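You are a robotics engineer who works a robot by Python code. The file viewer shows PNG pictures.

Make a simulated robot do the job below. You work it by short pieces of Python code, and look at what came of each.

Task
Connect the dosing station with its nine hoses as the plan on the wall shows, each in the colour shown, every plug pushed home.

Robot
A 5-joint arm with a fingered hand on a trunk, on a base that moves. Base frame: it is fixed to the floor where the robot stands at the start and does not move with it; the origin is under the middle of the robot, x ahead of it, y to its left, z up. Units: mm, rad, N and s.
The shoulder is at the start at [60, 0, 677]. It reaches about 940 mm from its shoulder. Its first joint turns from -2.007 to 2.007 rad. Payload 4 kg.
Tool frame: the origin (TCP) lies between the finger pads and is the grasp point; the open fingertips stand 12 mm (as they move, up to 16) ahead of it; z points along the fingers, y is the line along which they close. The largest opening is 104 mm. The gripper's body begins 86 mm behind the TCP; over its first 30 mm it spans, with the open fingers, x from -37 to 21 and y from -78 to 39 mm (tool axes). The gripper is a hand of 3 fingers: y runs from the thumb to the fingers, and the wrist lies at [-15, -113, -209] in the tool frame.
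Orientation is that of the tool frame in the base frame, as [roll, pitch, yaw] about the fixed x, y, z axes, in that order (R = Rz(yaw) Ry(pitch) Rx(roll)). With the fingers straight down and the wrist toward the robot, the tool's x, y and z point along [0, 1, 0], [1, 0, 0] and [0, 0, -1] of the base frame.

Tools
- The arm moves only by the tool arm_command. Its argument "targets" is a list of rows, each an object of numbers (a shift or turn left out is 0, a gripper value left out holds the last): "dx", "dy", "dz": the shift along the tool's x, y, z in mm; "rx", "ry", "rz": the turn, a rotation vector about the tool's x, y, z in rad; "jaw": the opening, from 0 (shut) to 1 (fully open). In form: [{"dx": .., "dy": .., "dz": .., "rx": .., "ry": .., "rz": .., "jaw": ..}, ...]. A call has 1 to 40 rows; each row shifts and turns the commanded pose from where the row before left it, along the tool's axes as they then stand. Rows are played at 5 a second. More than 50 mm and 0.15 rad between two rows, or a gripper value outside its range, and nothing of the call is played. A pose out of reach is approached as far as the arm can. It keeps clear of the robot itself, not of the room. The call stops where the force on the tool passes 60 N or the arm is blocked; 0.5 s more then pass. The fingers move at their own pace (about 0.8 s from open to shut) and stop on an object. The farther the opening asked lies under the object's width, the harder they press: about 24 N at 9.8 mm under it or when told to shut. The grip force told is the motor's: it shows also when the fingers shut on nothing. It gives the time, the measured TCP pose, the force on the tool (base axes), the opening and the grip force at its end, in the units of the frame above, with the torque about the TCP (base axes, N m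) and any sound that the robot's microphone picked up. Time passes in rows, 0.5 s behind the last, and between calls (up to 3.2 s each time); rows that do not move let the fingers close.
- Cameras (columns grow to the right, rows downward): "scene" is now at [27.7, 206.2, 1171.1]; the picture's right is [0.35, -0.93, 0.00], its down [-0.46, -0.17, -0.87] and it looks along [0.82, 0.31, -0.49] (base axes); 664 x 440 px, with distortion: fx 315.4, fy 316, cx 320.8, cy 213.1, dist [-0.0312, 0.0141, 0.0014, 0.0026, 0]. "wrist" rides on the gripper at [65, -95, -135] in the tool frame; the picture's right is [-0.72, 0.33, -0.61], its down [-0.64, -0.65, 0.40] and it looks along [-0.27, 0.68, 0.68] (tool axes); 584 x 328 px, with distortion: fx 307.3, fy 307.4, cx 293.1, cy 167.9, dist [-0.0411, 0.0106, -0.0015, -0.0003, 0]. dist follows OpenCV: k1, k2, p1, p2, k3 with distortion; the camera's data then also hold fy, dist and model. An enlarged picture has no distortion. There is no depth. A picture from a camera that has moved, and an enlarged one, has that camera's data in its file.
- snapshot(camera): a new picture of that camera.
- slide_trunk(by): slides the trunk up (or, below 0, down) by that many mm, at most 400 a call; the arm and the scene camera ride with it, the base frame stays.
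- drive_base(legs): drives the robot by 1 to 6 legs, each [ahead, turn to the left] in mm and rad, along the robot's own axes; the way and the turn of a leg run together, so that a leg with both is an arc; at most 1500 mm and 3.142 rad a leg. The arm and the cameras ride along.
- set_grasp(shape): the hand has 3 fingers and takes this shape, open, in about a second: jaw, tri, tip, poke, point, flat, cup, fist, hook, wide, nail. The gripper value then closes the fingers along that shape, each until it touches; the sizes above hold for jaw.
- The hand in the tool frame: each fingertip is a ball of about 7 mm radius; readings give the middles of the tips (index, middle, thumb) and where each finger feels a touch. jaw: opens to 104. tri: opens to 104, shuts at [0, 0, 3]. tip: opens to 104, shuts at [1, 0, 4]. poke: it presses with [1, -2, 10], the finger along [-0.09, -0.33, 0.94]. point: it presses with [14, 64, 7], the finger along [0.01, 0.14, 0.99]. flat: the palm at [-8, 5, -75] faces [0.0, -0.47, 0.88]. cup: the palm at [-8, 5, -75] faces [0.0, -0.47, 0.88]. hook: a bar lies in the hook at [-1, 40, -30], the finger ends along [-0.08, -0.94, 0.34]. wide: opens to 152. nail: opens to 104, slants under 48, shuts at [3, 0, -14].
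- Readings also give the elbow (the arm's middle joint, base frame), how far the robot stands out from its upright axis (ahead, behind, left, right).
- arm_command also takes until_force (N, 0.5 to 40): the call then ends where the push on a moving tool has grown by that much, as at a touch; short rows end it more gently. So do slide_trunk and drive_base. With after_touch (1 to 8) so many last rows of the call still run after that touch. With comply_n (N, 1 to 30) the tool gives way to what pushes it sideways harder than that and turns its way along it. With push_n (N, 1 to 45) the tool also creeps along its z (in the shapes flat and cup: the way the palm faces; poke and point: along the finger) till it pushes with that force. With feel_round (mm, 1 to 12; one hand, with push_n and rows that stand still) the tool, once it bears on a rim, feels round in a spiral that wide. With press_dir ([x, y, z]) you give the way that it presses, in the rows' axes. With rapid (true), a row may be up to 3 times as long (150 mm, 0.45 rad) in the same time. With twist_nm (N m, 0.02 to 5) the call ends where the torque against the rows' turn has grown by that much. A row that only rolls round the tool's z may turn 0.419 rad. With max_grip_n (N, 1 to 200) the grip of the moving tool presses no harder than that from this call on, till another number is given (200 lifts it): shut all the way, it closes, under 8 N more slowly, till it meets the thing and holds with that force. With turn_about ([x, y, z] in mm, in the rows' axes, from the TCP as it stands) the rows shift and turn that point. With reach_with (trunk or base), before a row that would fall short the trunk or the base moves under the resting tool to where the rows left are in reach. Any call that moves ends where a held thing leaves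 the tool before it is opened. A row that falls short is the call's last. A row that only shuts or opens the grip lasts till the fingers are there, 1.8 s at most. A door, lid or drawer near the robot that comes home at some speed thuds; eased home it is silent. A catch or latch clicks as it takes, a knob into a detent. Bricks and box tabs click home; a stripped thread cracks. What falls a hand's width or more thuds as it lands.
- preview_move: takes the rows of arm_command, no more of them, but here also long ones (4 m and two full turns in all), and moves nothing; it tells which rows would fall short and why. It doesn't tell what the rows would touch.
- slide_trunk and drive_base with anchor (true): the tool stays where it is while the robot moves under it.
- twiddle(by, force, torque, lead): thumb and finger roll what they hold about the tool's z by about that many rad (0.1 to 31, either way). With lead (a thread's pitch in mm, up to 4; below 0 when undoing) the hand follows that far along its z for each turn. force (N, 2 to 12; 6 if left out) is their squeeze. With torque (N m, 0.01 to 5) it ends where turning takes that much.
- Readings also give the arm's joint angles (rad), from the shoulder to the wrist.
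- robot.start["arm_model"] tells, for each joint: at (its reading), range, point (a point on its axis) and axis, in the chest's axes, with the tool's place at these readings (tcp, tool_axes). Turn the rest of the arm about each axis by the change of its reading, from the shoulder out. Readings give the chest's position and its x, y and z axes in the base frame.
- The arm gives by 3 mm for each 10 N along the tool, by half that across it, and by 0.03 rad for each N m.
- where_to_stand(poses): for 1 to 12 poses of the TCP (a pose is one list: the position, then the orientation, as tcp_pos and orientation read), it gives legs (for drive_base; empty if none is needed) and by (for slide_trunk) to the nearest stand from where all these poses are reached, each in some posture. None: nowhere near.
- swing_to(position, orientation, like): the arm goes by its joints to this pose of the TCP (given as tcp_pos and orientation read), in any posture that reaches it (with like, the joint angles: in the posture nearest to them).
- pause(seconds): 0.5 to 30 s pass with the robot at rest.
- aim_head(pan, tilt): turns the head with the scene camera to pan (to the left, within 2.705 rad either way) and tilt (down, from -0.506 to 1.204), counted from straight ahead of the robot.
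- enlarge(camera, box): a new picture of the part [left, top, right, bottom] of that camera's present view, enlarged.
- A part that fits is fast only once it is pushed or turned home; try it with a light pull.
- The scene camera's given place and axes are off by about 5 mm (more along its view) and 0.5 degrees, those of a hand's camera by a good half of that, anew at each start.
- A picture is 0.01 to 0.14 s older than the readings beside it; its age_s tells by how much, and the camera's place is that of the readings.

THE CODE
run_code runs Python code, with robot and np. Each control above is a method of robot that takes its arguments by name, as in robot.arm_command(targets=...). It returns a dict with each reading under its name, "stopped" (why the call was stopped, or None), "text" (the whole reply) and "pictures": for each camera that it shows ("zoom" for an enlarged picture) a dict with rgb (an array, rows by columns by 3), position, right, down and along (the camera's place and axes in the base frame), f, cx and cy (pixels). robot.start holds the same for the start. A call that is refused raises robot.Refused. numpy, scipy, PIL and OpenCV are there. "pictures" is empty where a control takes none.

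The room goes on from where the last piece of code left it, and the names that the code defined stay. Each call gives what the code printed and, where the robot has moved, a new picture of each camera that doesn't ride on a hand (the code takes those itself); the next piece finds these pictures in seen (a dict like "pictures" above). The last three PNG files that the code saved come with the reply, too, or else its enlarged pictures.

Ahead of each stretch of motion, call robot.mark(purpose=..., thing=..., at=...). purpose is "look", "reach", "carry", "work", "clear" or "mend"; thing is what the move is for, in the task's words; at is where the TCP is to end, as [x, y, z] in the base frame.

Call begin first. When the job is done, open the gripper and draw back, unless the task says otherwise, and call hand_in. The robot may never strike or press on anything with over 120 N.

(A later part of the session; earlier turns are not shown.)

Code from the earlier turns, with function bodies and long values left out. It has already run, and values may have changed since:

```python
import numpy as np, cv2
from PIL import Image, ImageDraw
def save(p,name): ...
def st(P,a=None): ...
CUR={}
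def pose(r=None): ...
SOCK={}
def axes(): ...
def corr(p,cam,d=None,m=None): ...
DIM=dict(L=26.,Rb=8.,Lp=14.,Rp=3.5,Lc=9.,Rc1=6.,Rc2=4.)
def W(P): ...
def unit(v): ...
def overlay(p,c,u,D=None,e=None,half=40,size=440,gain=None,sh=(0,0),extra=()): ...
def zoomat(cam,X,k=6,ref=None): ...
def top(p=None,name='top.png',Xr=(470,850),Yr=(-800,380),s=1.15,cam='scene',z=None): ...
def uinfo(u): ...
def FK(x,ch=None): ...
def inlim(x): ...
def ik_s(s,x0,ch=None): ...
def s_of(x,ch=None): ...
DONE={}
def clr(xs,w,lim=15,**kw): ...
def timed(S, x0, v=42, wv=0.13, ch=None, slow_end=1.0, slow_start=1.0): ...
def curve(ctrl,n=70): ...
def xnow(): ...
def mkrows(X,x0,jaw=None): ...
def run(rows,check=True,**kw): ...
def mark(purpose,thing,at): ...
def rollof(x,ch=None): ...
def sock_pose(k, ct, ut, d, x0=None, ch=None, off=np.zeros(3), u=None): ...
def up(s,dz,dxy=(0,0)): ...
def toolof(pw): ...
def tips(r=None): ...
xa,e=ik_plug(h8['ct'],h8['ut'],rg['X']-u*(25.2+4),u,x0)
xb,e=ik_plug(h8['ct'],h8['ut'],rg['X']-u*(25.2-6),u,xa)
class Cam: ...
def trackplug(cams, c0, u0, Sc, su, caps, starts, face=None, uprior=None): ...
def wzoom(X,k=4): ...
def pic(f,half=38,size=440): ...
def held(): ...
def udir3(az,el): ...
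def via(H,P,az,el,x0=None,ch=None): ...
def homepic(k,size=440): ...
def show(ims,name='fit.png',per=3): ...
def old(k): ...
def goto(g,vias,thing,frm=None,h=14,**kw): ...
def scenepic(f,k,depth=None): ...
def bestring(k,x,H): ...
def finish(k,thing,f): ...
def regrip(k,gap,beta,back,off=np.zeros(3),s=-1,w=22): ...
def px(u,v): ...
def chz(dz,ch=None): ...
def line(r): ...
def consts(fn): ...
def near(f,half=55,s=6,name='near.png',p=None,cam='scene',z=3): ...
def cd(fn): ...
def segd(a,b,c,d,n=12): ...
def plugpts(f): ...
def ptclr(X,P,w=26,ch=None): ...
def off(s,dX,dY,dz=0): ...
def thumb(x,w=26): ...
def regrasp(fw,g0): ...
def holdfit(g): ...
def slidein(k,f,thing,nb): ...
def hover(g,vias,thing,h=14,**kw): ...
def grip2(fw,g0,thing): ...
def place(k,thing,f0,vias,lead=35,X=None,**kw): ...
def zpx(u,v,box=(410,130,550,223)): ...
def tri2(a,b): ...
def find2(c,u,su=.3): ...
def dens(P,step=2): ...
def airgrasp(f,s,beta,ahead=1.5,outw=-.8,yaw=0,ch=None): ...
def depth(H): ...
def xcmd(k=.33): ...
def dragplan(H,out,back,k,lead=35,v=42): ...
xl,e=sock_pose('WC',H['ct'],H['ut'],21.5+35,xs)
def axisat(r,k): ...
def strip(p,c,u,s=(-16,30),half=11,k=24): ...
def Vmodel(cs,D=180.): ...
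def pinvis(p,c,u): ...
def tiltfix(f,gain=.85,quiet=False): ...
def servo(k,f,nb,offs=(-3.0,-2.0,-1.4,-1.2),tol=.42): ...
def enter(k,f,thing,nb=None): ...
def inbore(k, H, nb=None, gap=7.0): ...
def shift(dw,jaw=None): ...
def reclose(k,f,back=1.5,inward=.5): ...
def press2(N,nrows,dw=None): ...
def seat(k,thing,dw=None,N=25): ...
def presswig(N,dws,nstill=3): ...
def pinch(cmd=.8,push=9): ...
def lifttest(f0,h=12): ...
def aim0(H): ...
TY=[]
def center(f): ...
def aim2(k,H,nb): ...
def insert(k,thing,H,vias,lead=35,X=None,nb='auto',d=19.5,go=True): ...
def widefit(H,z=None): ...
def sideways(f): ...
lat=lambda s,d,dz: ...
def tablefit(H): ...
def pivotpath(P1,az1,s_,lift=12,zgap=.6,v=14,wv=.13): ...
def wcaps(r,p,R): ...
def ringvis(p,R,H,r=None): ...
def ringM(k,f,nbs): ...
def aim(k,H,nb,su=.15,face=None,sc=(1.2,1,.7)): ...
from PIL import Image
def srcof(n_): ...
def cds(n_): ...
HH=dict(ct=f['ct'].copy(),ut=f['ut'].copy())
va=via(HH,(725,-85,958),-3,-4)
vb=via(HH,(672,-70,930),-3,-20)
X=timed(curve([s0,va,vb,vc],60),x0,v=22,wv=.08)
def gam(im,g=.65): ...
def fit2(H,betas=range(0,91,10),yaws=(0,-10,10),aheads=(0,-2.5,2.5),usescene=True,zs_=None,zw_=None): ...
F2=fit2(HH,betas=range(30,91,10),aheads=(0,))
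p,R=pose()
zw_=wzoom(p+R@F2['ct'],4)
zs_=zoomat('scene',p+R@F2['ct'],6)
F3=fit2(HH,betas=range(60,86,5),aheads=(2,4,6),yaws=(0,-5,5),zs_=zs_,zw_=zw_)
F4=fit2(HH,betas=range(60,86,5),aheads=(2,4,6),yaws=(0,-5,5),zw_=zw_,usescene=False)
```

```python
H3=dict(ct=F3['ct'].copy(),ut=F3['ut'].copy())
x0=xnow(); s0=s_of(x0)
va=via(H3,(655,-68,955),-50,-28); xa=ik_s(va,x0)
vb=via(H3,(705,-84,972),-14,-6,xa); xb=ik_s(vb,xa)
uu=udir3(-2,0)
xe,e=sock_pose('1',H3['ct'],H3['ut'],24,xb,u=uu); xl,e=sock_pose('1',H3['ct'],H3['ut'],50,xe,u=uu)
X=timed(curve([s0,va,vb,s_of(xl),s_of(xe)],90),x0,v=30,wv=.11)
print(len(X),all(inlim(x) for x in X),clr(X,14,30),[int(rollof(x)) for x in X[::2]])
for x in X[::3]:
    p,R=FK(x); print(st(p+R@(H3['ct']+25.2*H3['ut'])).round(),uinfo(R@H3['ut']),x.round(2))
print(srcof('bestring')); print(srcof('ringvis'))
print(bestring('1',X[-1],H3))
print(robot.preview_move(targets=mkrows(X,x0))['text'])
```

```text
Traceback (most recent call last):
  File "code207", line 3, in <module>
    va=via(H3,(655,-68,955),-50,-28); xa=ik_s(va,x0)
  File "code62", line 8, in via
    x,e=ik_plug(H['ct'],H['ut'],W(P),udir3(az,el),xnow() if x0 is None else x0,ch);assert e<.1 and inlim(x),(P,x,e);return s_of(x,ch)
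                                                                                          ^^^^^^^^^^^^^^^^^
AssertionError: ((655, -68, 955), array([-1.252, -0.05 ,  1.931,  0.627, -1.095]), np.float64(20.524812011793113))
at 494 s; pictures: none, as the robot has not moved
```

```python
uu=udir3(-2,0)
xe,e=sock_pose('1',H3['ct'],H3['ut'],24,np.array([-1.178,0.145,1.832,0.378,-2.346]),u=uu); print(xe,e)
xl,e=sock_pose('1',H3['ct'],H3['ut'],52,xe,u=uu)
sl=s_of(xl); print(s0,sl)
va=np.r_[W([650,-66,958]),s0[3:]+.25*(sl-s0)[3:]]; vb=np.r_[W([700,-84,974]),s0[3:]+.8*(sl-s0)[3:]]
X=timed(curve([s0,va,vb,sl,s_of(xe)],90),x0,v=30,wv=.11)
print(len(X),all(inlim(x) for x in X),clr(X,14,30),[int(rollof(x)) for x in X[::2]])
for x in X[::2]:
    p,R=FK(x); print(st(p+R@(H3['ct']+25.2*H3['ut'])).round(),uinfo(R@H3['ut']),x.round(2))
print(srcof('bestring')); print(srcof('ringvis'))
print(bestring('1',X[-1],H3))
print(robot.preview_move(targets=mkrows(X,x0))['text'])
# other roll branch
for r5 in (-1.2,-.6,0,.6):
    for pt in (2.0,2.4,1.2):
        xx=xe.copy(); xx[4]=r5; xx[3]=pt-xx[1]-xx[2]
        x2,e=sock_pose('1',H3['ct'],H3['ut'],24,xx,u=uu); print(x2.round(2),round(e,2),inlim(x2),rollof(x2).round())
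```

```text
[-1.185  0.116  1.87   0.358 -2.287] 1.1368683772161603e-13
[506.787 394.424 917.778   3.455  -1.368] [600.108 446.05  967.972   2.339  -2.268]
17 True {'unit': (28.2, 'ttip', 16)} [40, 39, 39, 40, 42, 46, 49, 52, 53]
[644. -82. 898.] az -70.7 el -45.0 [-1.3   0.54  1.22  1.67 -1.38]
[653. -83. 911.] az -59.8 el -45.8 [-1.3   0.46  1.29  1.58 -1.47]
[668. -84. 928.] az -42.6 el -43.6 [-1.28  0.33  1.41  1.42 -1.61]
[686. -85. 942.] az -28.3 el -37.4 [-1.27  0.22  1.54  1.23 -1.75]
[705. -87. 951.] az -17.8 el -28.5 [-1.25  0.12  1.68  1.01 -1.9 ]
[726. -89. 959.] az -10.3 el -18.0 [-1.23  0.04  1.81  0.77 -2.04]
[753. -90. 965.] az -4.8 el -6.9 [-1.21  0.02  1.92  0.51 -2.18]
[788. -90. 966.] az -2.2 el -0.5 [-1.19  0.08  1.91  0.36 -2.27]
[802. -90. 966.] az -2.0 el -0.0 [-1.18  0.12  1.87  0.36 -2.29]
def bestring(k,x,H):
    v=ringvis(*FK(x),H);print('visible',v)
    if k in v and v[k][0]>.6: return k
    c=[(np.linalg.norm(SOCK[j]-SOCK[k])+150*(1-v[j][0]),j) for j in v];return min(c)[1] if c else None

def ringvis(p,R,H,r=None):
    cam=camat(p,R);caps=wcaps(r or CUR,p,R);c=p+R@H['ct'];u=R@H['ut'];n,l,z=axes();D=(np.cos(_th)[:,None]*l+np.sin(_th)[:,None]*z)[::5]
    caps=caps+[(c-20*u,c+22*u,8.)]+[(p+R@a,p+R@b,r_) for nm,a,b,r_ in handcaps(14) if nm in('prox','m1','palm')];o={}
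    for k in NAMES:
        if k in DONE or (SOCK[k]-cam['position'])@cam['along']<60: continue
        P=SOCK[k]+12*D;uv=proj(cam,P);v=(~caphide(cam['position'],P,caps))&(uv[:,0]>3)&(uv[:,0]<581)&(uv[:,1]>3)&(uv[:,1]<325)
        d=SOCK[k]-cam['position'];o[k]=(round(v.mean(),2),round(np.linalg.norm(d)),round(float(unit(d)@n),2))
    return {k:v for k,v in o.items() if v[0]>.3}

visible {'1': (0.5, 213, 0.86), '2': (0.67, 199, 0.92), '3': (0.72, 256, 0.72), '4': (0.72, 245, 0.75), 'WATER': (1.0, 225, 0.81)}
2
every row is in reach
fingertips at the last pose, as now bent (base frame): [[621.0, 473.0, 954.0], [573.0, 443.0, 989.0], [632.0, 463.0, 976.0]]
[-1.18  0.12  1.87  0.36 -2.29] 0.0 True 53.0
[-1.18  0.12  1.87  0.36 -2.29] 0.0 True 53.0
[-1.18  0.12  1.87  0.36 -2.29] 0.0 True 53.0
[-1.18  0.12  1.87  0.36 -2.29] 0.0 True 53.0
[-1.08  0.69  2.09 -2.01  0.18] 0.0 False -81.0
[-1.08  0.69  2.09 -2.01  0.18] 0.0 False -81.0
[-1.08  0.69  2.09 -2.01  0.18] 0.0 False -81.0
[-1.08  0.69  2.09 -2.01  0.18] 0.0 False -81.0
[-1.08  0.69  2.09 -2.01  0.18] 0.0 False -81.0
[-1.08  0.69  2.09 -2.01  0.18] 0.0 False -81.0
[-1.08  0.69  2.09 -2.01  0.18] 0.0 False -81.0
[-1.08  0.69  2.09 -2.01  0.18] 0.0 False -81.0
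at 498 s; pictures: scene
```

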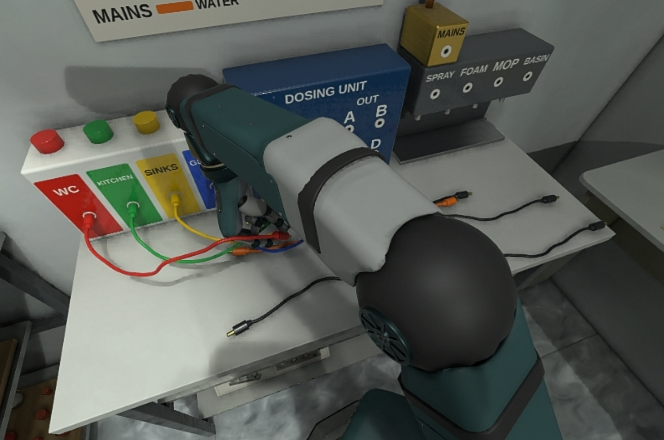

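```python
va=np.r_[W([642,-64,968]),s0[3:]+.25*(sl-s0)[3:]]; vb=np.r_[W([695,-84,982]),s0[3:]+.8*(sl-s0)[3:]]
X=timed(curve([s0,va,vb,sl,s_of(xe)],90),x0,v=30,wv=.11)
mark('carry','red hose to IN 1',FK(X[-1])[0])
r=run(mkrows(X,x0)); print(held())
F5=fit2(H3,betas=(66,72,78,84),aheads=(3,),yaws=(-6,),usescene=False)
z_=robot.snapshot(camera='wrist'); Image.fromarray(gam(z_['pictures']['wrist']['rgb'])).resize((1168,656)).save('b.png'); show(F5['ims'])
```

```text
t 502.7 stop None tcp [622.3, 464.6, 967.2] st [771.5 -88.5 967.2] ori [-1.908, 0.568, -1.235] F [-1.0, -0.8, -0.1] M [0.05, 0.0, -0.05] w 2.5 gf 11.2 q [-1.182  0.122  1.861  0.367 -2.286] chest [219.1, -10.1, 899.8]
  > touch: [[-0.5, 8.4, 4.7], -, [0.0, -8.5, 4.2]]
True
73.2 [77] 0.95 [ 1.  -0.7  6.2] beta 70.4 yaw -10.0 az -3.1 el 3.4
73.2 [77] 0.95 [ 1.  -0.7  6.2] beta 70.4 yaw -10.0 az -3.1 el 3.4
25.2 [46] 0.55 [ 0.5 -1.5  6.8] beta 80.1 yaw -6.4 az -8.8 el -5.2
18.3 [38] 0.48 [ 0.7 -0.5  6.9] beta 72.1 yaw -8.2 az -3.4 el 0.9
at 504 s; pictures: scene, b.png, fit.png
```

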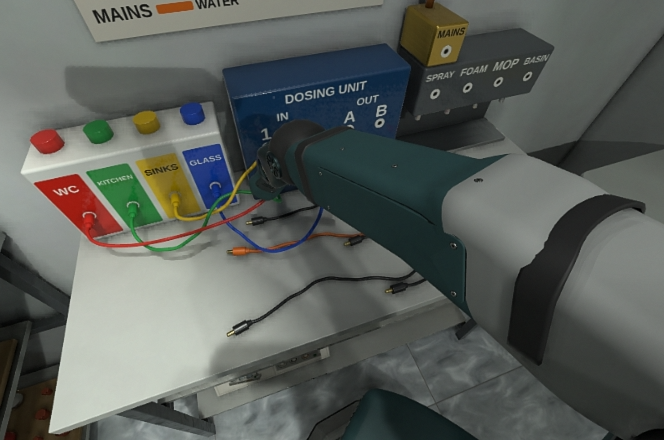

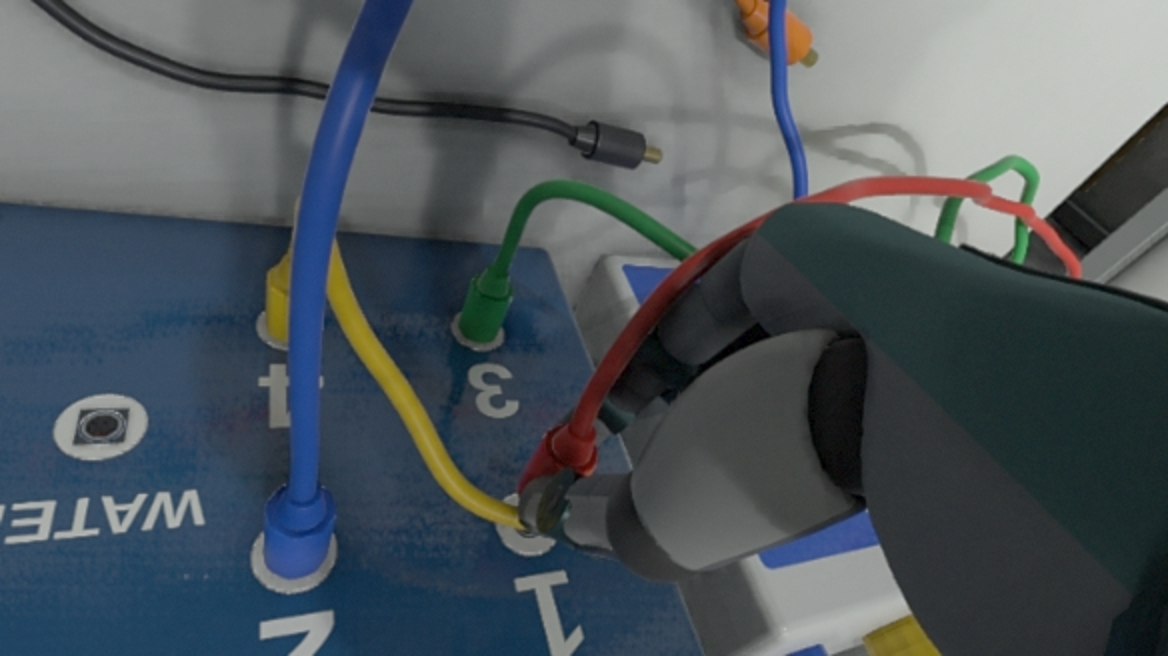

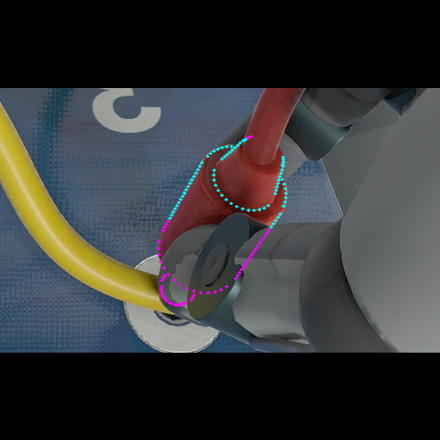

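```python
a=robot.enlarge(camera='wrist',box=[200,180,380,300])
b=robot.enlarge(camera='scene',box=[205,120,315,220])
Image.fromarray(gam(a['pictures']['zoom']['rgb'])).resize((1168,779)).save('a.png')
Image.fromarray(gam(b['pictures']['zoom']['rgb'])).resize((968,880)).save('b.png')
print(a['pictures']['zoom']['rgb'].shape,b['pictures']['zoom']['rgb'].shape)
i1=Image.fromarray(gam(zw_['rgb'])); i2=Image.fromarray(gam(zs_['rgb'])); print(i1.size,i2.size)
im=Image.new('RGB',(i1.width+i2.width,max(i1.height,i2.height))); im.paste(i1,(0,0)); im.paste(i2,(i1.width,0)); im.save('c.png')
```

```text
(327, 584, 3) (441, 664, 3)
(584, 327) (664, 441)
at 508 s; pictures: a.png, b.png, c.png
```

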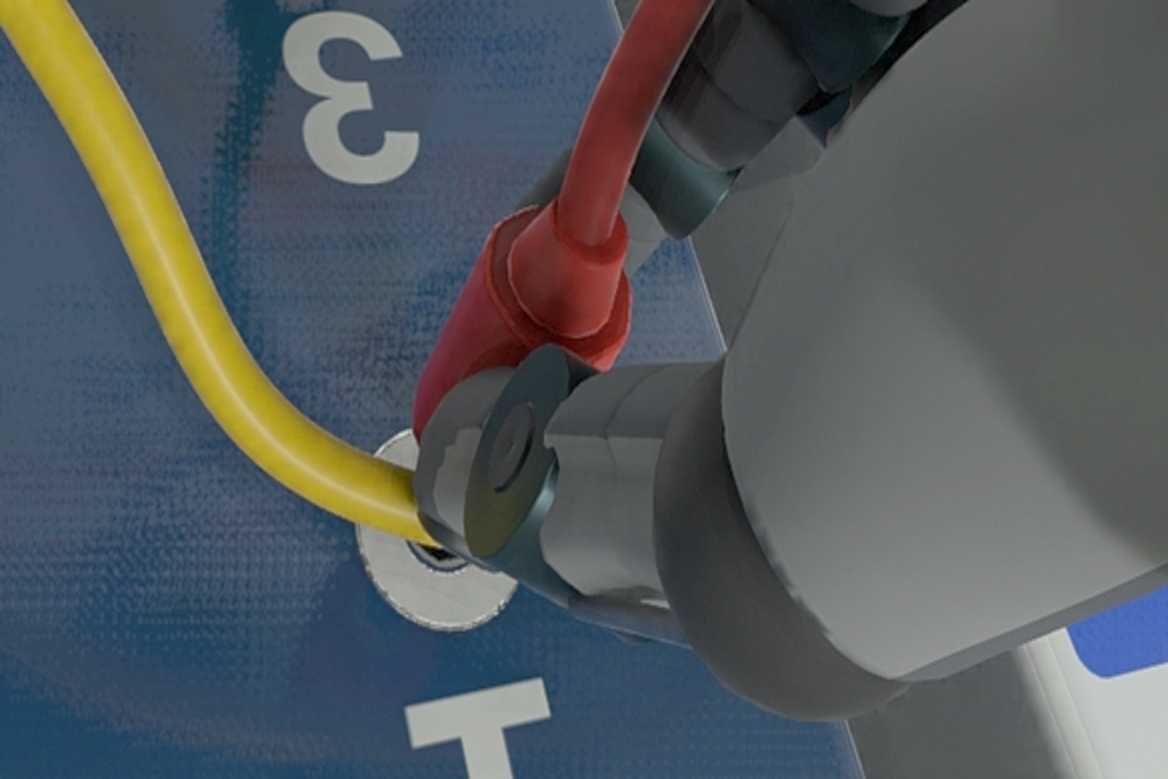

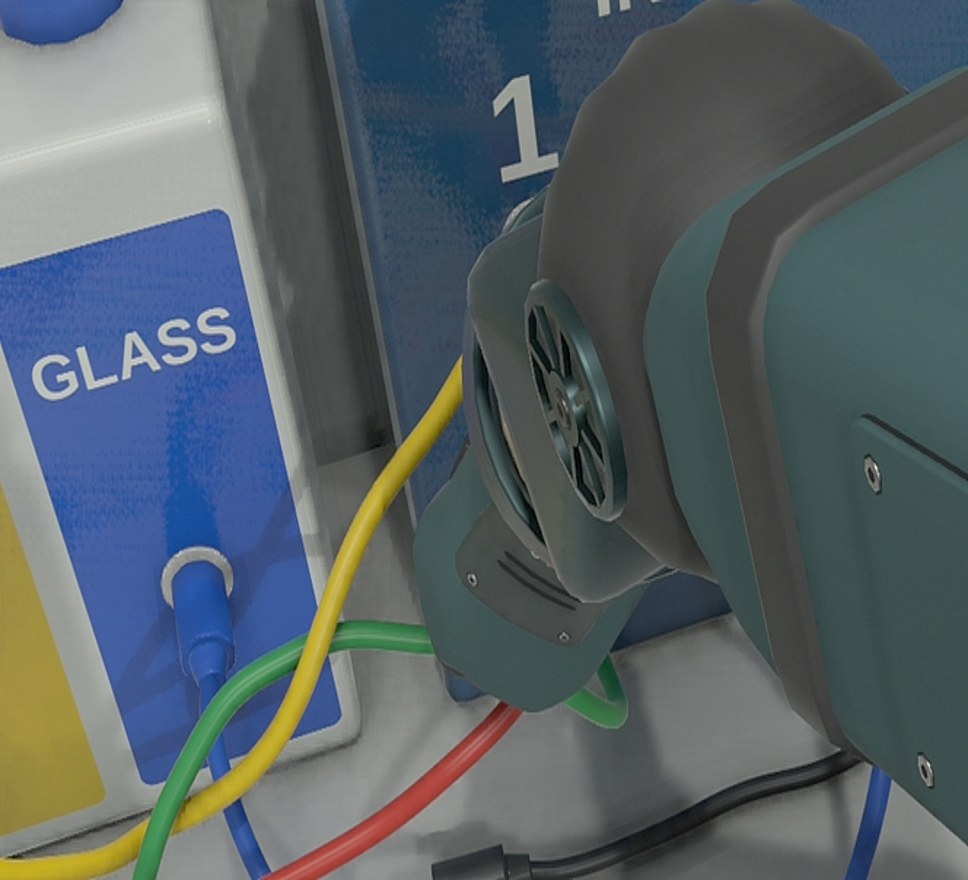

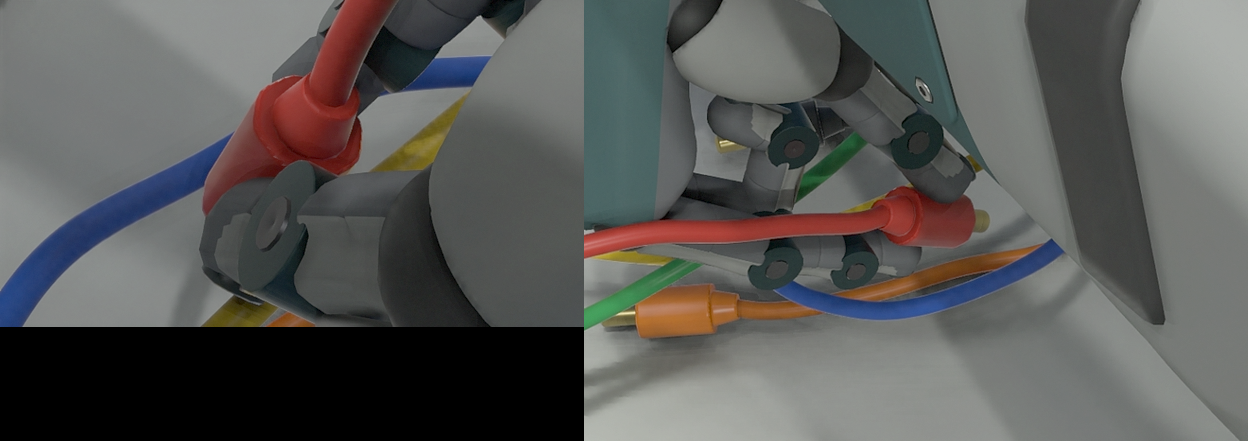

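```python
cw=corr(zw_,'wrist'); cs=corr(zs_,'scene')
def rayof(c,u,v):
    d=np.array(c['along'])+np.array(c['right'])*(u-c['cx'])/c['f']+np.array(c['down'])*(v-c['cy'])/c['f']; return np.array(c['position'],float),unit(d)
def prj(c,P):
    d=P-np.array(c['position']); z=d@np.array(c['along']); return np.array([c['cx']+c['f']*(d@np.array(c['right']))/z,c['cy']+c['f']*(d@np.array(c['down']))/z])
im=Image.fromarray(gam(zs_['rgb'])).resize((1328,882)); dr=ImageDraw.Draw(im)
for uv_,col in(((450,118),'cyan'),((400,160),'magenta'),((232,318),'white')):
    o_,d_=rayof(cw,*uv_)
    for t_ in range(150,281,10):
        P_=o_+t_*d_; q_=2*prj(cs,P_); dr.ellipse([q_[0]-2,q_[1]-2,q_[0]+2,q_[1]+2],fill=col); dr.text((q_[0]+3,q_[1]),str(t_),fill=col)
    print(uv_,[ (t_,tuple(st(o_+t_*d_).round())) for t_ in (180,200,220,240)])
im.save('a.png')
```

```text
(450, 118) [(180, (np.float64(649.0), np.float64(-43.0), np.float64(916.0))), (200, (np.float64(652.0), np.float64(-42.0), np.float64(896.0))), (220, (np.float64(655.0), np.float64(-42.0), np.float64(876.0))), (240, (np.float64(658.0), np.float64(-41.0), np.float64(857.0)))]
(400, 160) [(180, (np.float64(649.0), np.float64(-52.0), np.float64(916.0))), (200, (np.float64(651.0), np.float64(-53.0), np.float64(896.0))), (220, (np.float64(654.0), np.float64(-53.0), np.float64(876.0))), (240, (np.float64(657.0), np.float64(-54.0), np.float64(857.0)))]
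(232, 318) [(180, (np.float64(649.0), np.float64(-84.0), np.float64(920.0))), (200, (np.float64(652.0), np.float64(-88.0), np.float64(901.0))), (220, (np.float64(656.0), np.float64(-92.0), np.float64(881.0))), (240, (np.float64(659.0), np.float64(-97.0), np.float64(862.0)))]
at 508 s; pictures: a.png
```

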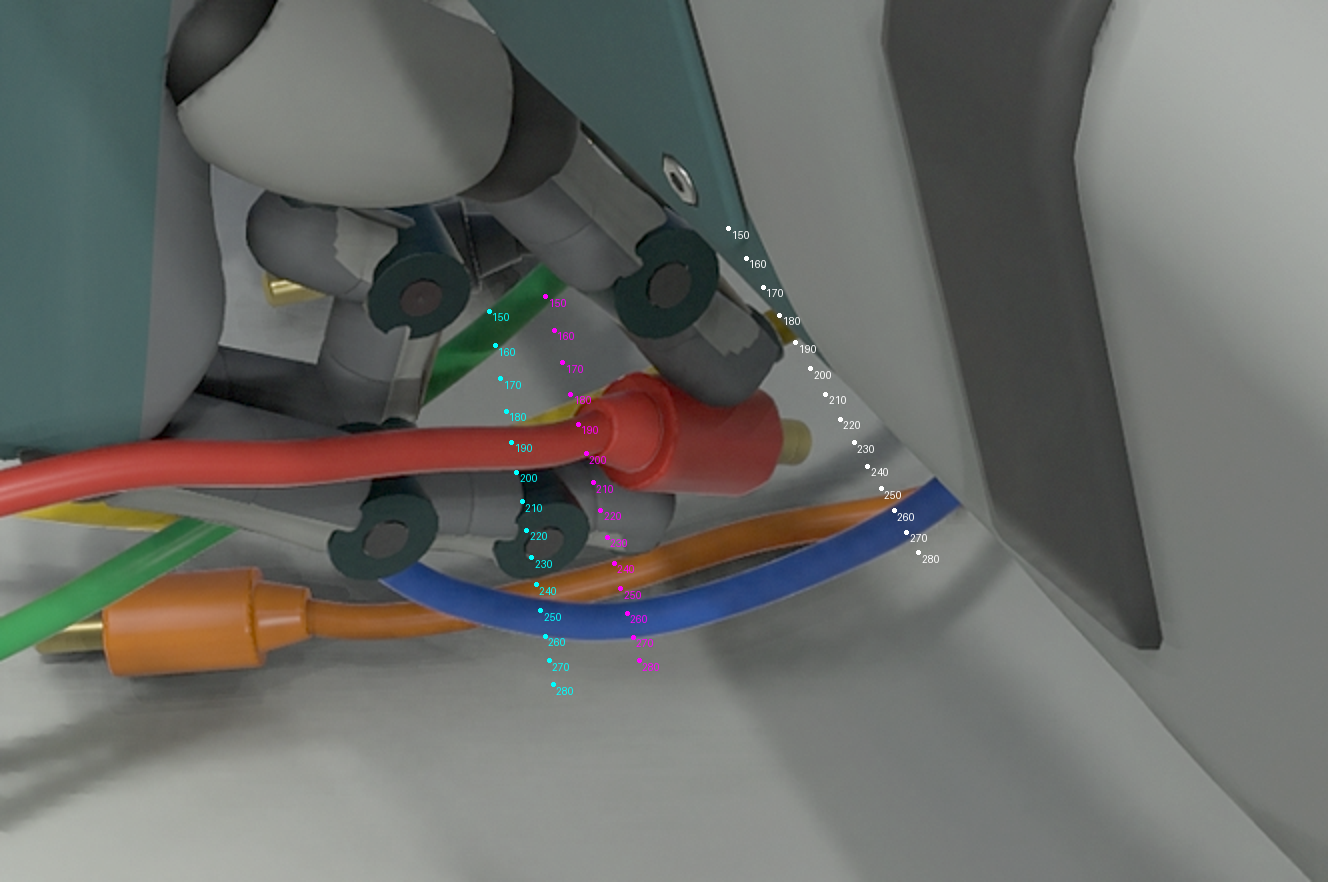

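```python
H3=dict(ct=F5['ct'].copy(),ut=F5['ut'].copy())
x0=xnow(); s0=s_of(x0)
def S_(P,pitch,roll): return np.r_[W(P),pitch,roll]
print(s0[3:])
ctrl=[s0,S_((715,-75,960),s0[3]+.05,s0[4]+.1),S_((650,-45,925),s0[3]+.25,s0[4]+.35),S_((582,-22,898),s0[3]+.62,s0[4]+.62)]
X=timed(curve(ctrl,70),x0,v=24,wv=.1)
print(len(X),all(inlim(x) for x in X),clr(X,14,45))
for x in X[::2].tolist()+[X[-1].tolist()]:
    x=np.array(x);p,R=FK(x); print(st(p+R@(H3['ct']+25.2*H3['ut'])).round(),uinfo(R@H3['ut']),x.round(2),int(rollof(x)))
print(robot.preview_move(targets=mkrows(X,x0))['text'])
```

```text
[ 2.35  -2.286]
14 True {'unit': (30.5, 'ttip', 0)}
[799. -91. 966.] az -3.3 el 3.0 [-1.18  0.11  1.87  0.37 -2.28] 52
[773. -85. 961.] az -4.0 el 0.8 [-1.21  0.06  1.93  0.39 -2.23] 51
[731. -73. 946.] az -5.7 el -4.4 [-1.26 -0.    2.    0.46 -2.12] 47
[692. -58. 924.] az -8.8 el -12.7 [-1.31 -0.02  2.01  0.58 -1.98] 44
[653. -46. 903.] az -13.5 el -22.6 [-1.37  0.    1.97  0.76 -1.84] 41
[622. -38. 887.] az -19.1 el -30.1 [-1.42  0.04  1.92  0.91 -1.73] 40
[606. -34. 880.] az -22.7 el -33.5 [-1.44  0.07  1.9   0.99 -1.67] 40
[604. -34. 879.] az -23.2 el -34.0 [-1.44  0.07  1.9   1.   -1.67] 40
every row is in reach
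fingertips at the last pose, as now bent (base frame): [[433.0, 387.0, 884.0], [405.0, 389.0, 945.0], [451.0, 380.0, 902.0]]
at 512 s; pictures: scene
```

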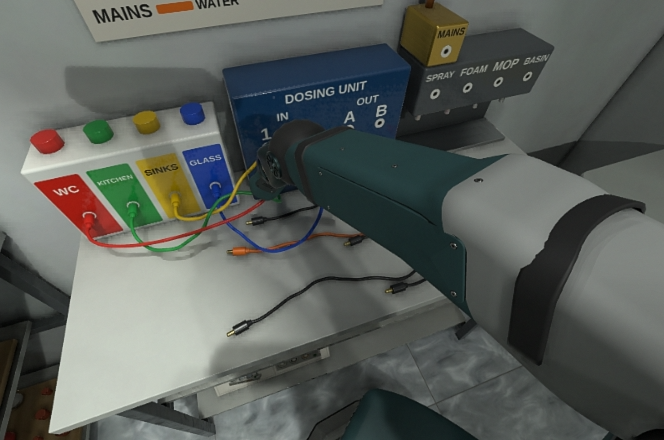

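```python
ctrl=[s0,S_((715,-75,960),s0[3]+.03,s0[4]+.1),S_((645,-50,922),s0[3]+.18,s0[4]+.3),S_((570,-38,895),s0[3]+.5,s0[4]+.55)]
X=timed(curve(ctrl,70),x0,v=24,wv=.1)
print(len(X),all(inlim(x) for x in X),clr(X,14,45),X[-1],X[:,1].min())
mark('mend','red hose: shed the yellow hose from its pin',FK(X[-1])[0])
r=run(mkrows(X,x0)); print(held())
F6=fit2(H3,betas=(60,66,72,78,84),aheads=(3,),yaws=(-8,),usescene=False)
z_=robot.snapshot(camera='wrist'); Image.fromarray(gam(z_['pictures']['wrist']['rgb'])).resize((1168,656)).save('b.png'); show(F6['ims'])
```

```text
14 True {'unit': (30.4, 'ttip', 0)} [-1.426 -0.054  2.066  0.837 -1.736] -0.07338860282079032
t 516.2 stop None tcp [442.8, 360.6, 894.6] st [569.6 -41.1 894.6] ori [-2.445, 0.29, -1.71] F [0.5, 1.9, -1.0] M [-0.04, -0.04, -0.13] w 1.9 gf 24.1 q [-1.419 -0.061  2.072  0.836 -1.744] chest [219.2, -9.9, 899.8]
  > touch: [[0.9, 9.2, 4.7], -, [0.6, -7.9, 4.4]]
True
72.4 [78] 0.93 [ 1.5 -0.5  6.5] beta 69.8 yaw -9.5 az -16.6 el -28.6
72.4 [78] 0.93 [ 1.5 -0.5  6.5] beta 69.8 yaw -9.5 az -16.6 el -28.6
55.1 [72] 0.77 [ 1.4 -0.6  6.6] beta 70.0 yaw -10.1 az -17.1 el -28.3
8.1 [26] 0.31 [0.8 0.8 6. ] beta 76.2 yaw -0.9 az -16.5 el -39.4
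at 518 s; pictures: scene, b.png, fit.png
```

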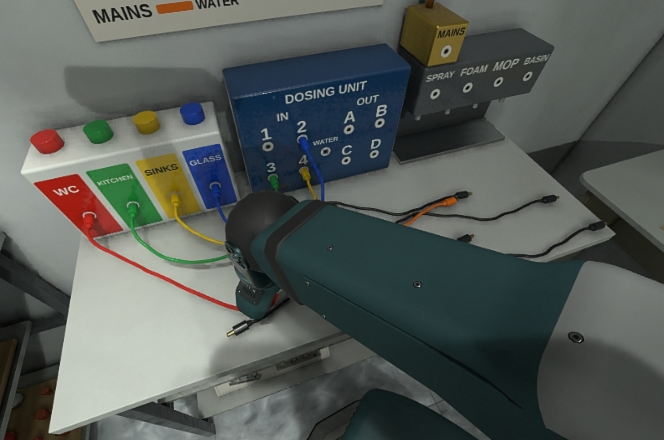

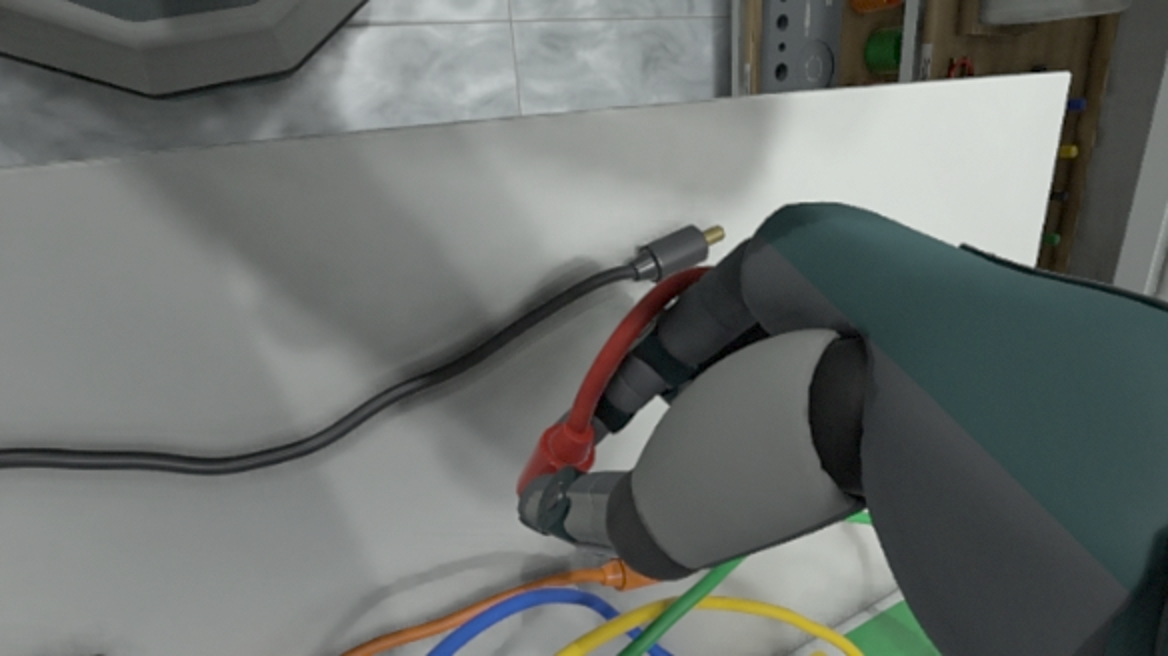

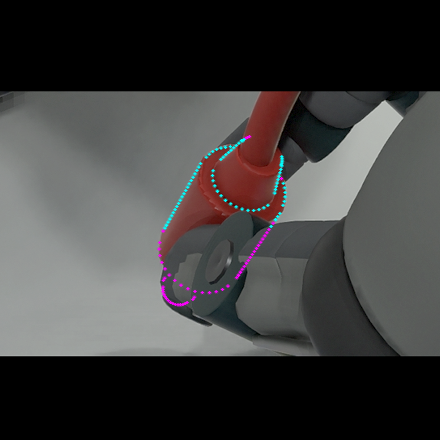

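```python
cw=corr(z_['pictures']['wrist'],'wrist')
for uv_ in ((340,301),(290,322),(400,311)):
    o_,d_=rayof(cw,*uv_); print([st(o_+t_*d_).round() for t_ in (220,245,270)])
H3=dict(ct=F6['ct'].copy(),ut=F6['ut'].copy())
x0=xnow(); s0=s_of(x0); uu=udir3(-1.5,0)
xe,e=sock_pose('1',H3['ct'],H3['ut'],22,np.array([-1.178,0.145,1.832,0.378,-2.346]),u=uu); xl,e=sock_pose('1',H3['ct'],H3['ut'],48,xe,u=uu); sl=s_of(xl)
ctrl=[s0,np.r_[W([578,-30,975]),s0[3:]+.05*(sl-s0)[3:]],np.r_[W([670,-60,1008]),s0[3:]+.55*(sl-s0)[3:]],up(sl,6),s_of(xe)]
X=timed(curve(ctrl,90),x0,v=32,wv=.11)
print(len(X),all(inlim(x) for x in X),clr(X,14,30),X[:,0].min(),X[:,1].min())
for x in X[::2]:
    p,R=FK(x); print(st(p+R@(H3['ct']+25.2*H3['ut'])).round(),'knuckle',st(p+R@[4,44,-30]).round(),uinfo(R@H3['ut']))
mark('carry','red hose to IN 1',FK(X[-1])[0])
r=run(mkrows(X,x0)); print(held())
F5=fit2(H3,betas=(64,70,76),aheads=(3,),yaws=(-9,),usescene=False)
z_=robot.snapshot(camera='wrist'); Image.fromarray(gam(z_['pictures']['wrist']['rgb'])).resize((1168,656)).save('b.png'); show(F5['ims'])
```

```text
[array([630., -11., 904.]), array([647.,  -1., 889.]), array([665.,   9., 874.])]
[array([637., -44., 895.]), array([656., -38., 879.]), array([674., -32., 864.])]
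[array([631.,  16., 929.]), array([649.,  29., 917.]), array([666.,  42., 905.])]
13 True {'unit': (25.2, 'ttip', 12)} -1.421451617537025 -0.08717911976110172
[594. -50. 883.] knuckle [535.  -1. 894.] az -16.5 el -28.7
[602. -46. 920.] knuckle [542.   2. 929.] az -15.0 el -27.6
[638. -49. 971.] knuckle [574.  -4. 975.] az -11.3 el -22.8
[697. -66. 990.] knuckle [630. -25. 983.] az -7.1 el -13.9
[753. -82. 980.] knuckle [686. -47. 961.] az -3.3 el -4.5
[790. -89. 969.] knuckle [724. -57. 945.] az -1.7 el -0.4
[804. -90. 966.] knuckle [737. -58. 941.] az -1.5 el -0.0
t 521.6 stop None tcp [619.2, 471.6, 968.1] st [774.1 -81.3 968.1] ori [-1.952, 0.522, -1.238] F [0.4, -0.2, 0.4] M [0.03, 0.02, -0.02] w 1.3 gf 11.0 q [-1.192  0.145  1.799  0.463 -2.3  ] chest [219.1, -10.2, 899.8]
  > touch: [[1.4, 9.5, 4.7], -, [-0.3, -8.5, 3.2]]
True
80.2 [84] 0.95 [ 2.  -0.9  7. ] beta 72.2 yaw -6.8 az -1.4 el -3.2
37.5 [53] 0.71 [ 1.9 -1.3  7. ] beta 71.6 yaw -8.9 az -2.2 el -1.1
20.8 [43] 0.48 [1.2 1.9 5.8] beta 80.1 yaw 5.6 az -0.7 el -17.9
at 523 s; pictures: scene, b.png, fit.png
```

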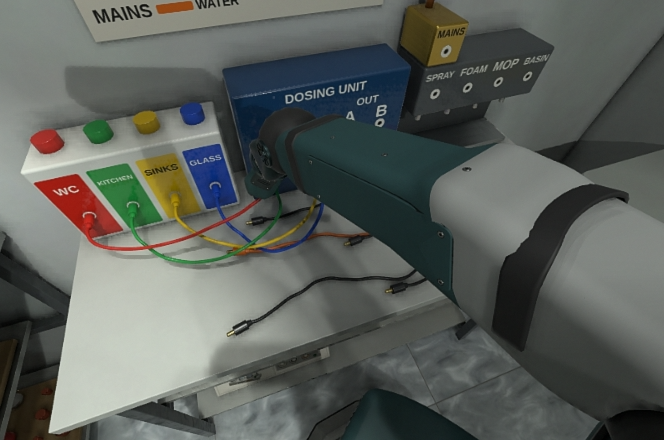

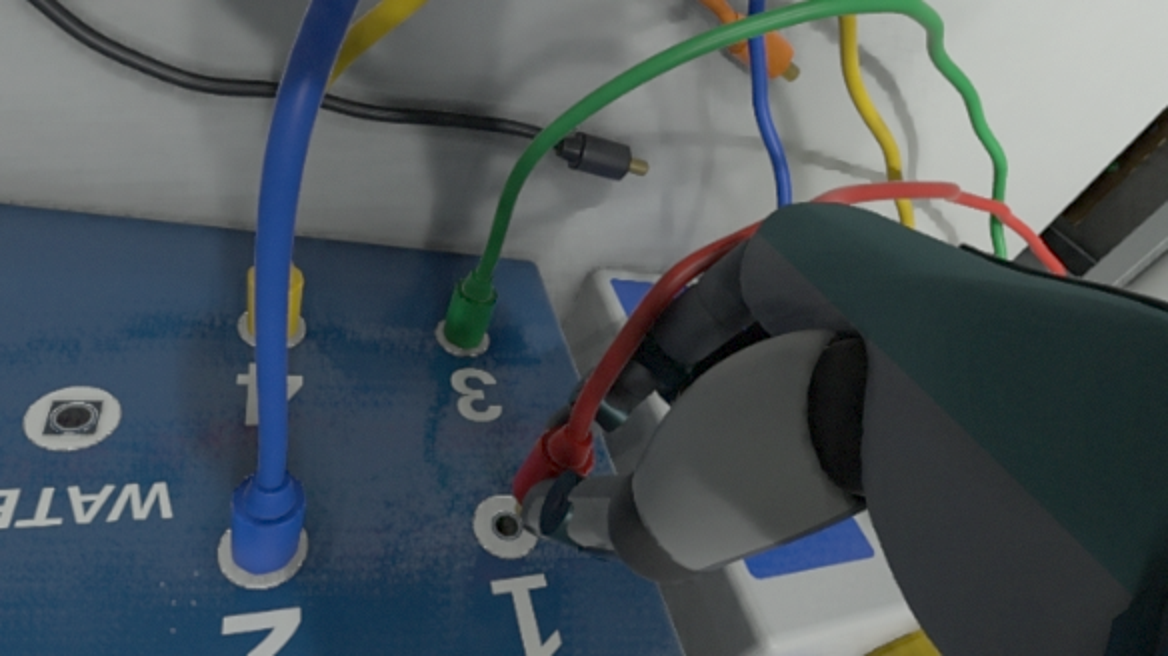

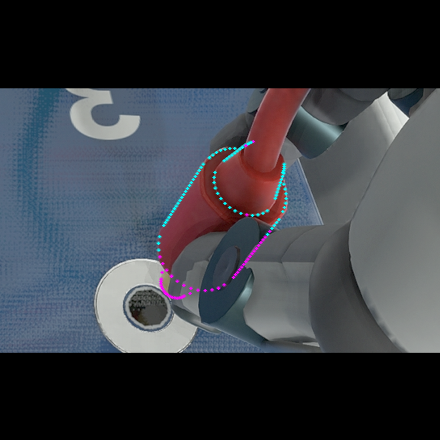

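```python
H3=dict(ct=F5['ct'].copy(),ut=F5['ut'].copy()); del TY[:]
f=aim2('1',H3,None); tips()
mark('work','red hose into IN 1',SOCK['1']-18*axes()[0])
if f['frac']>.7 and f['ring']['n']>30 and np.hypot(*f['err'][1:])<10:
    f=servo('1',f,None)
tips(); save(pic(f),'a.png')
```

```text
in hand [ 1.62 -1.2   6.69] beta 73.0 yaw -8.0 az -2.7 el -2.7 inl [81] 0.93
   by pose: tip-ring [-7.2  3.1  0.3] pose dev [ 0.6 -0.3  0.1]
   -> az -2.7 el -2.7 slid 1.6 tip-ring [-6.   3.7 -0.5] m -0.3
   tips [2.1, 13.1, 5.4] [-0.8, -12.9, 4.1] mid [-7.6, -2.3, -59.5]
   tips [2.1, 13.1, 5.4] [-0.8, -12.9, 4.1] mid [-7.6, -2.3, -59.5]
at 527 s; pictures: a.png
```

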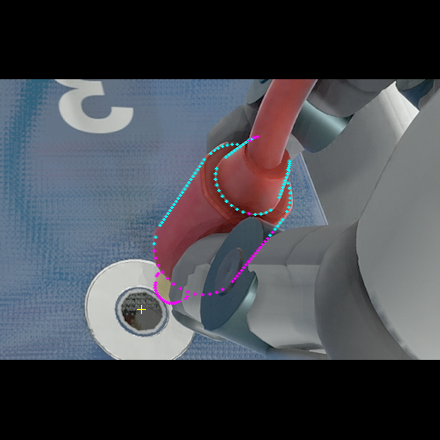

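```python
fa=aim2('1',f,'1'); fb=aim2('1',f,['WATER','2'])
show([pic(fa)]); print(fa['ring']['n'],fa['ring']['of']); print(cds('aim'))
```

```text
in hand [ 1.06 -0.55  7.68] beta 73.6 yaw -8.5 az -3.6 el -2.7 inl [77] 0.89 | ring [-0.1  0.1 -0.1] 34/56 | tip-ring [-5.9  3.5 -0.5]
   -> az -3.6 el -2.7 slid 0.6 tip-ring [-5.4  3.7 -0.8] m -0.3
in hand [ 1.06 -0.52  7.65] beta 73.7 yaw -8.3 az -3.5 el -2.9 inl [79] 0.91
   rings [('WATER', 88, [-0.7, 0.4, 0.8]), ('2', 60, [0.1, 0.1, 0.2])] -> [-0.   0.1  0.2]
   -> az -3.5 el -2.9 slid 0.6 tip-ring [-5.6  3.7 -1.2] m -0.3
34 56
aim: isinstance nb list tuple build_tuple2 C2 pop_jump_if_ _aimOld k, H nb, su face, sc C6 return_value pose C0 unpack_seque =>p, R; wzoom p, R H 'ct' [] @ + 4 C2 =>z; see z, H None su, face sc ('su', 'face', 'sc') C6 =>f; f 'frac' [] 0.75 bool(<) pop_jump_if_ face pop_jump_if_ widefit H, z C2 =>f; ringM k, f nb C3 return_value
at 532 s; pictures: fit.png
```

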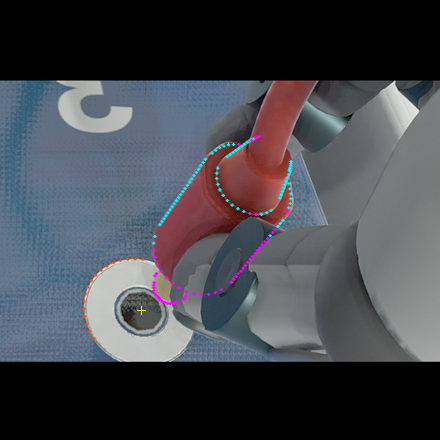

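```python
NB=['1','WATER','2']
mark('work','red hose into IN 1',SOCK['1']-18*axes()[0])
f=servo('1',fb,NB); tips()
ims=[pic(f)]
if held() and f['frac']>.7 and np.hypot(*f['err'][1:])<.8:
    f=enter('1',f,'red hose into IN 1',NB); ims.append(pic(f))
show(ims)
```

```text
t 533.0 stop None tcp [624.5, 468.3, 967.1] st [775.7 -87.3 967.1] ori [-1.889, 0.482, -1.15] F [0.0, -0.4, -0.3] M [0.09, 0.0, -0.04] w 1.1 gf 10.9 q [-1.18   0.138  1.829  0.419 -2.396] chest [219.2, -10.1, 899.8]
  > touch: [[1.8, 8.5, 4.5], -, [-1.6, -8.6, 4.1]]
in hand [ 0.95 -0.26  7.85] beta 73.8 yaw -8.0 az -0.3 el -0.9 inl [83] 0.93
   rings [('1', 38, [-0.3, -0.3, 0.5]), ('WATER', 89, [-1.3, 0.1, 1.4]), ('2', 57, [-0.2, -0.1, 0.6])] -> [-0.2 -0.2  0.5]
   -> az -0.3 el -0.9 slid 0.1 tip-ring [-2.9 -0.8 -0.8] m -0.5
t 535.8 stop None tcp [624.9, 470.5, 967.0] st [777.5 -86.  967. ] ori [-1.89, 0.484, -1.151] F [0.0, 1.2, -0.2] M [0.04, -0.02, -0.02] w 1.1 gf 11.4 q [-1.18   0.14   1.826  0.419 -2.395] chest [219.2, -10.1, 899.8]
  > touch: [[1.8, 9.3, 5.5], -, [-1.6, -8.4, 3.5]]
in hand [ 0.99 -0.34  7.73] beta 73.8 yaw -8.3 az -0.4 el -0.7 inl [81] 0.93
   rings [('1', 40, [-0.6, 0.5, -0.1]), ('WATER', 87, [-1.3, 0.8, 0.6]), ('2', 58, [-0.4, 0.7, -0.1])] -> [-0.4  0.6 -0.1]
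   -> az -0.4 el -0.7 slid 0.1 tip-ring [-2.  -0.2 -1. ] m -0.5
t 538.5 stop None tcp [625.4, 469.6, 967.8] st [777.2 -87.  967.8] ori [-1.89, 0.484, -1.151] F [-0.4, -0.5, 0.0] M [0.03, 0.0, -0.03] w 1.1 gf 11.1 q [-1.18   0.14   1.824  0.421 -2.395] chest [219.1, -10.1, 899.8]
  > touch: [[2.2, 7.4, 5.4], -, [-1.5, -7.5, 4.6]]
in hand [ 1.03 -0.35  7.62] beta 73.8 yaw -8.2 az -0.6 el -0.8 inl [83] 0.93
   rings [('1', 40, [-0.4, -0.8, 0.7]), ('WATER', 87, [-1.2, -0.2, 1.3]), ('2', 59, [-0.1, -0.4, 0.6])] -> [ 0.  -0.5  0.5]
   -> az -0.6 el -0.8 slid -0.0 tip-ring [-2.1 -0.4  0. ] m -0.1
   tips [3.2, 11.8, 6.4] [-2.1, -12.7, 3.0] mid [-7.6, -2.3, -59.5]
t 543.1 stop stopped in row 8: the force on the tool changed by as much as was asked; the commanded pose now lies on the row's line, as far along as the tool got tcp [629.1, 475.1, 968.1] st [783.7 -85.5 968.1] ori [-1.889, 0.474, -1.145] F [-0.3, -0.8, -1.3] M [0.0, 0.05, -0.04] w 1.6 gf 18.2 q [-1.178  0.159  1.796  0.436 -2.405] chest [219.3, -10.0, 899.8]
  > touch: [[1.7, 9.8, 4.8], -, [-0.4, -7.9, 4.6]]
   tips [1.0, 13.1, 6.4] [-0.9, -12.3, 3.9] mid [-7.6, -2.3, -59.5]
in hand [ 1.2  -0.06  6.92] beta 76.3 yaw -8.9 az -2.6 el -1.7 inl [83] 0.95
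   rings [('1', 33, [-0.4, -0.0, 0.8]), ('WATER', 83, [-0.8, 0.7, 1.2]), ('2', 60, [0.3, 0.4, 0.5])] -> [0.2 0.4 0.5]
at 545 s; pictures: scene, fit.png
```

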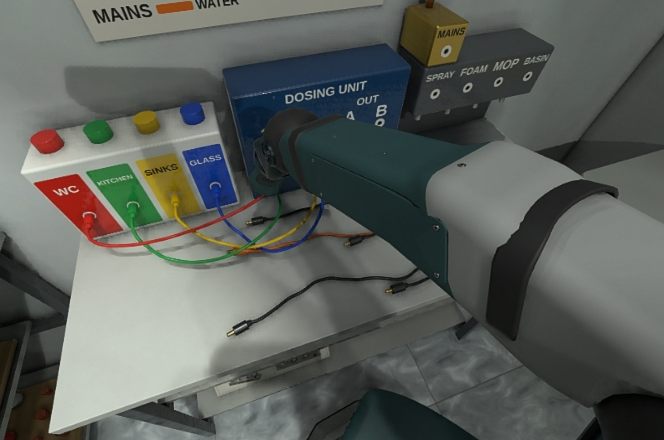

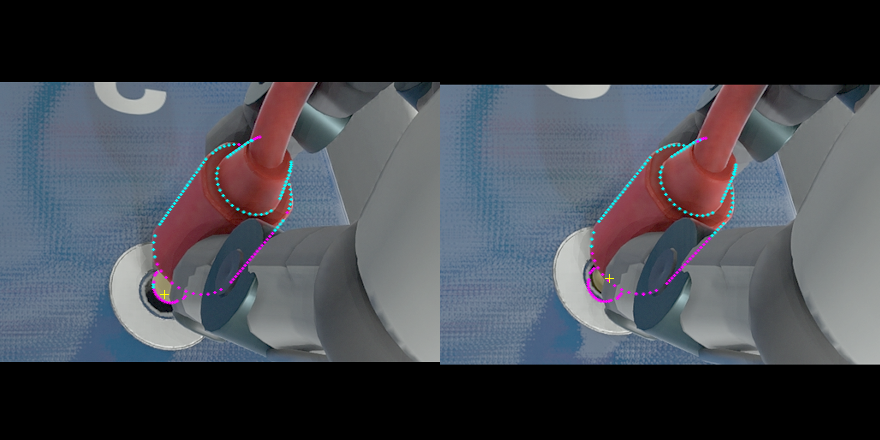

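```python
print(f['err'])
ok=seat('1','red hose into IN 1',None,N=25); print(ok)
show([homepic('1')] if ok else [pic(aim('1',dict(ct=f['ct']-3*f['ut'],ut=f['ut']),NB,face=SOCK['1'],sc=(3,1,1)))])
```

```text
[ 3.55  -0.282 -0.029]
t 547.5 stop None tcp [637.8, 483.7, 969.1] st [795.9 -85.2 969.1] ori [-1.89, 0.47, -1.146] F [-14.8, -13.8, -1.3] M [-0.08, 0.09, -0.01] w 1.6 gf 23.8 q [-1.173  0.199  1.744  0.454 -2.412] chest [218.5, -10.4, 898.6]
  > mean force: [-8.28, -6.49, -0.56]
  > touch: [[0.8, 9.7, 5.6], -, [2.6, -5.5, 3.9]]
  > heard: snap
   tips [0.6, 13.1, 6.0] [1.8, -10.6, 3.3] mid [-7.6, -2.3, -59.5]
t 548.9 stop None tcp [636.2, 481.5, 968.4] st [793.2 -85.7 968.4] ori [-1.889, 0.475, -1.145] F [3.9, 3.1, -3.0] M [-0.02, 0.02, 0.0] w 0.6 gf 23.6 q [-1.175  0.183  1.763  0.442 -2.41 ] chest [219.4, -10.3, 897.6]
  > mean force: [0.99, 0.75, -1.22]
  > touch: [[0.4, 9.0, 5.3], -, [2.5, -7.3, 5.5]]
   tips [0.6, 13.1, 6.0] [1.8, -10.6, 3.3] mid [-7.6, -2.3, -59.5]
    pull 5.0
t 551.1 stop None tcp [636.2, 482.4, 968.8] st [793.9 -85.1 968.8] ori [-1.89, 0.475, -1.142] F [0.0, -0.2, 0.8] M [-0.02, 0.06, 0.0] w 31.5 gf 0.1 q [-1.175  0.187  1.758  0.445 -2.41 ] chest [219.0, -10.6, 897.6]
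  > mean force: [0.87, 0.08, 0.44]
True
at 551 s; pictures: scene, fit.png
```

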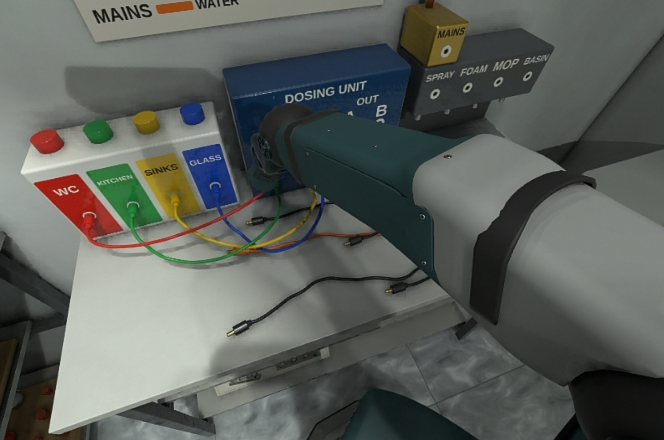

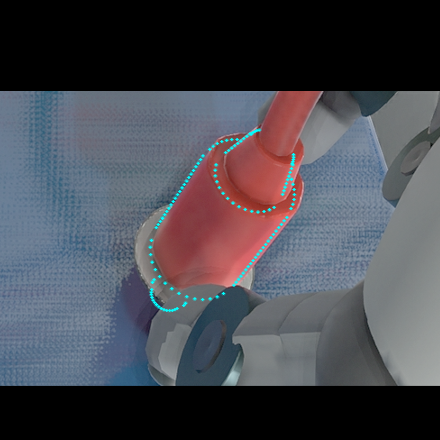

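```python
print(DONE); top(Xr=(470,830),Yr=(-780,120),s=1.5); print(cds('px')); print(cds('near')); print(cds('regrasp'))
```

```text
{'GLASS': 'blue', '4': 'yellow', 'SINKS': 'yellow plug into SINKS', '3': 'green plug into IN 3', 'KITCHEN': 'green plug into KITCHEN', '2': 'blue hose plug', 'WC': 'red hose plug', '1': 'red hose into IN 1'}
px: st onz corr snap 'scene' C1 'scene' C2 u, v build_tuple2 ZT C0 8.4 + C3 C1 return_value 


near: make_cell make_cell make_cell st f 'c' [] C1 =>c; p pop_jump_if_ p jump_forward f 'pics' [] 0 [] =>p; hasattr p 'p' C2 pop_jump_if_ p .p jump_forward p =>p; topview p ZT C0 z + ang c 0 [] half - c 0 [] half + build_tuple2 c 1 [] half - c 1 [] half + build_tuple2 s C6 =>im; np .ascontiguousarray np .clip 255 im 255.0 / 0.75 ** * 0 255 C3 .astype np .uint8 C1 C1 =>im; c half s build_tuple3 <code object <lambda> at 0x7f5c914420b0, file "code105", line 6> make_functio set_function =>P; np .array axes C0 C1 f 'u' [] @ =>u; np .array u 1 [] unary_negati u 0 [] 0 build_list3 C1 =>n; cv2 .line im, P c 12 u * - C1 P c 25 u * + C1 (0, 255, 255) 1 C5 (-22, 22) get_iter for_iter =>d; cv2 .circle im, P c 2.5 u * - d, n * + C1 int 7.5 s * C1 (255, 255, 0) 1 C5 jump_backwar end_for im return_value 


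regrasp: FK g0 'x' [] C1 1 [] None None build_slice2 1 build_tuple2 [] =>y; grasp fw 'c' [] 0.5 unit y 0 [] y 1 [] 0 build_list3 C1 * - fw 'u' [] build_tuple2 0 26 ('gap', 'opening') build_const_2 g0 'kw' [] dict_merge C1 return_value
at 551 s; pictures: top.png
```

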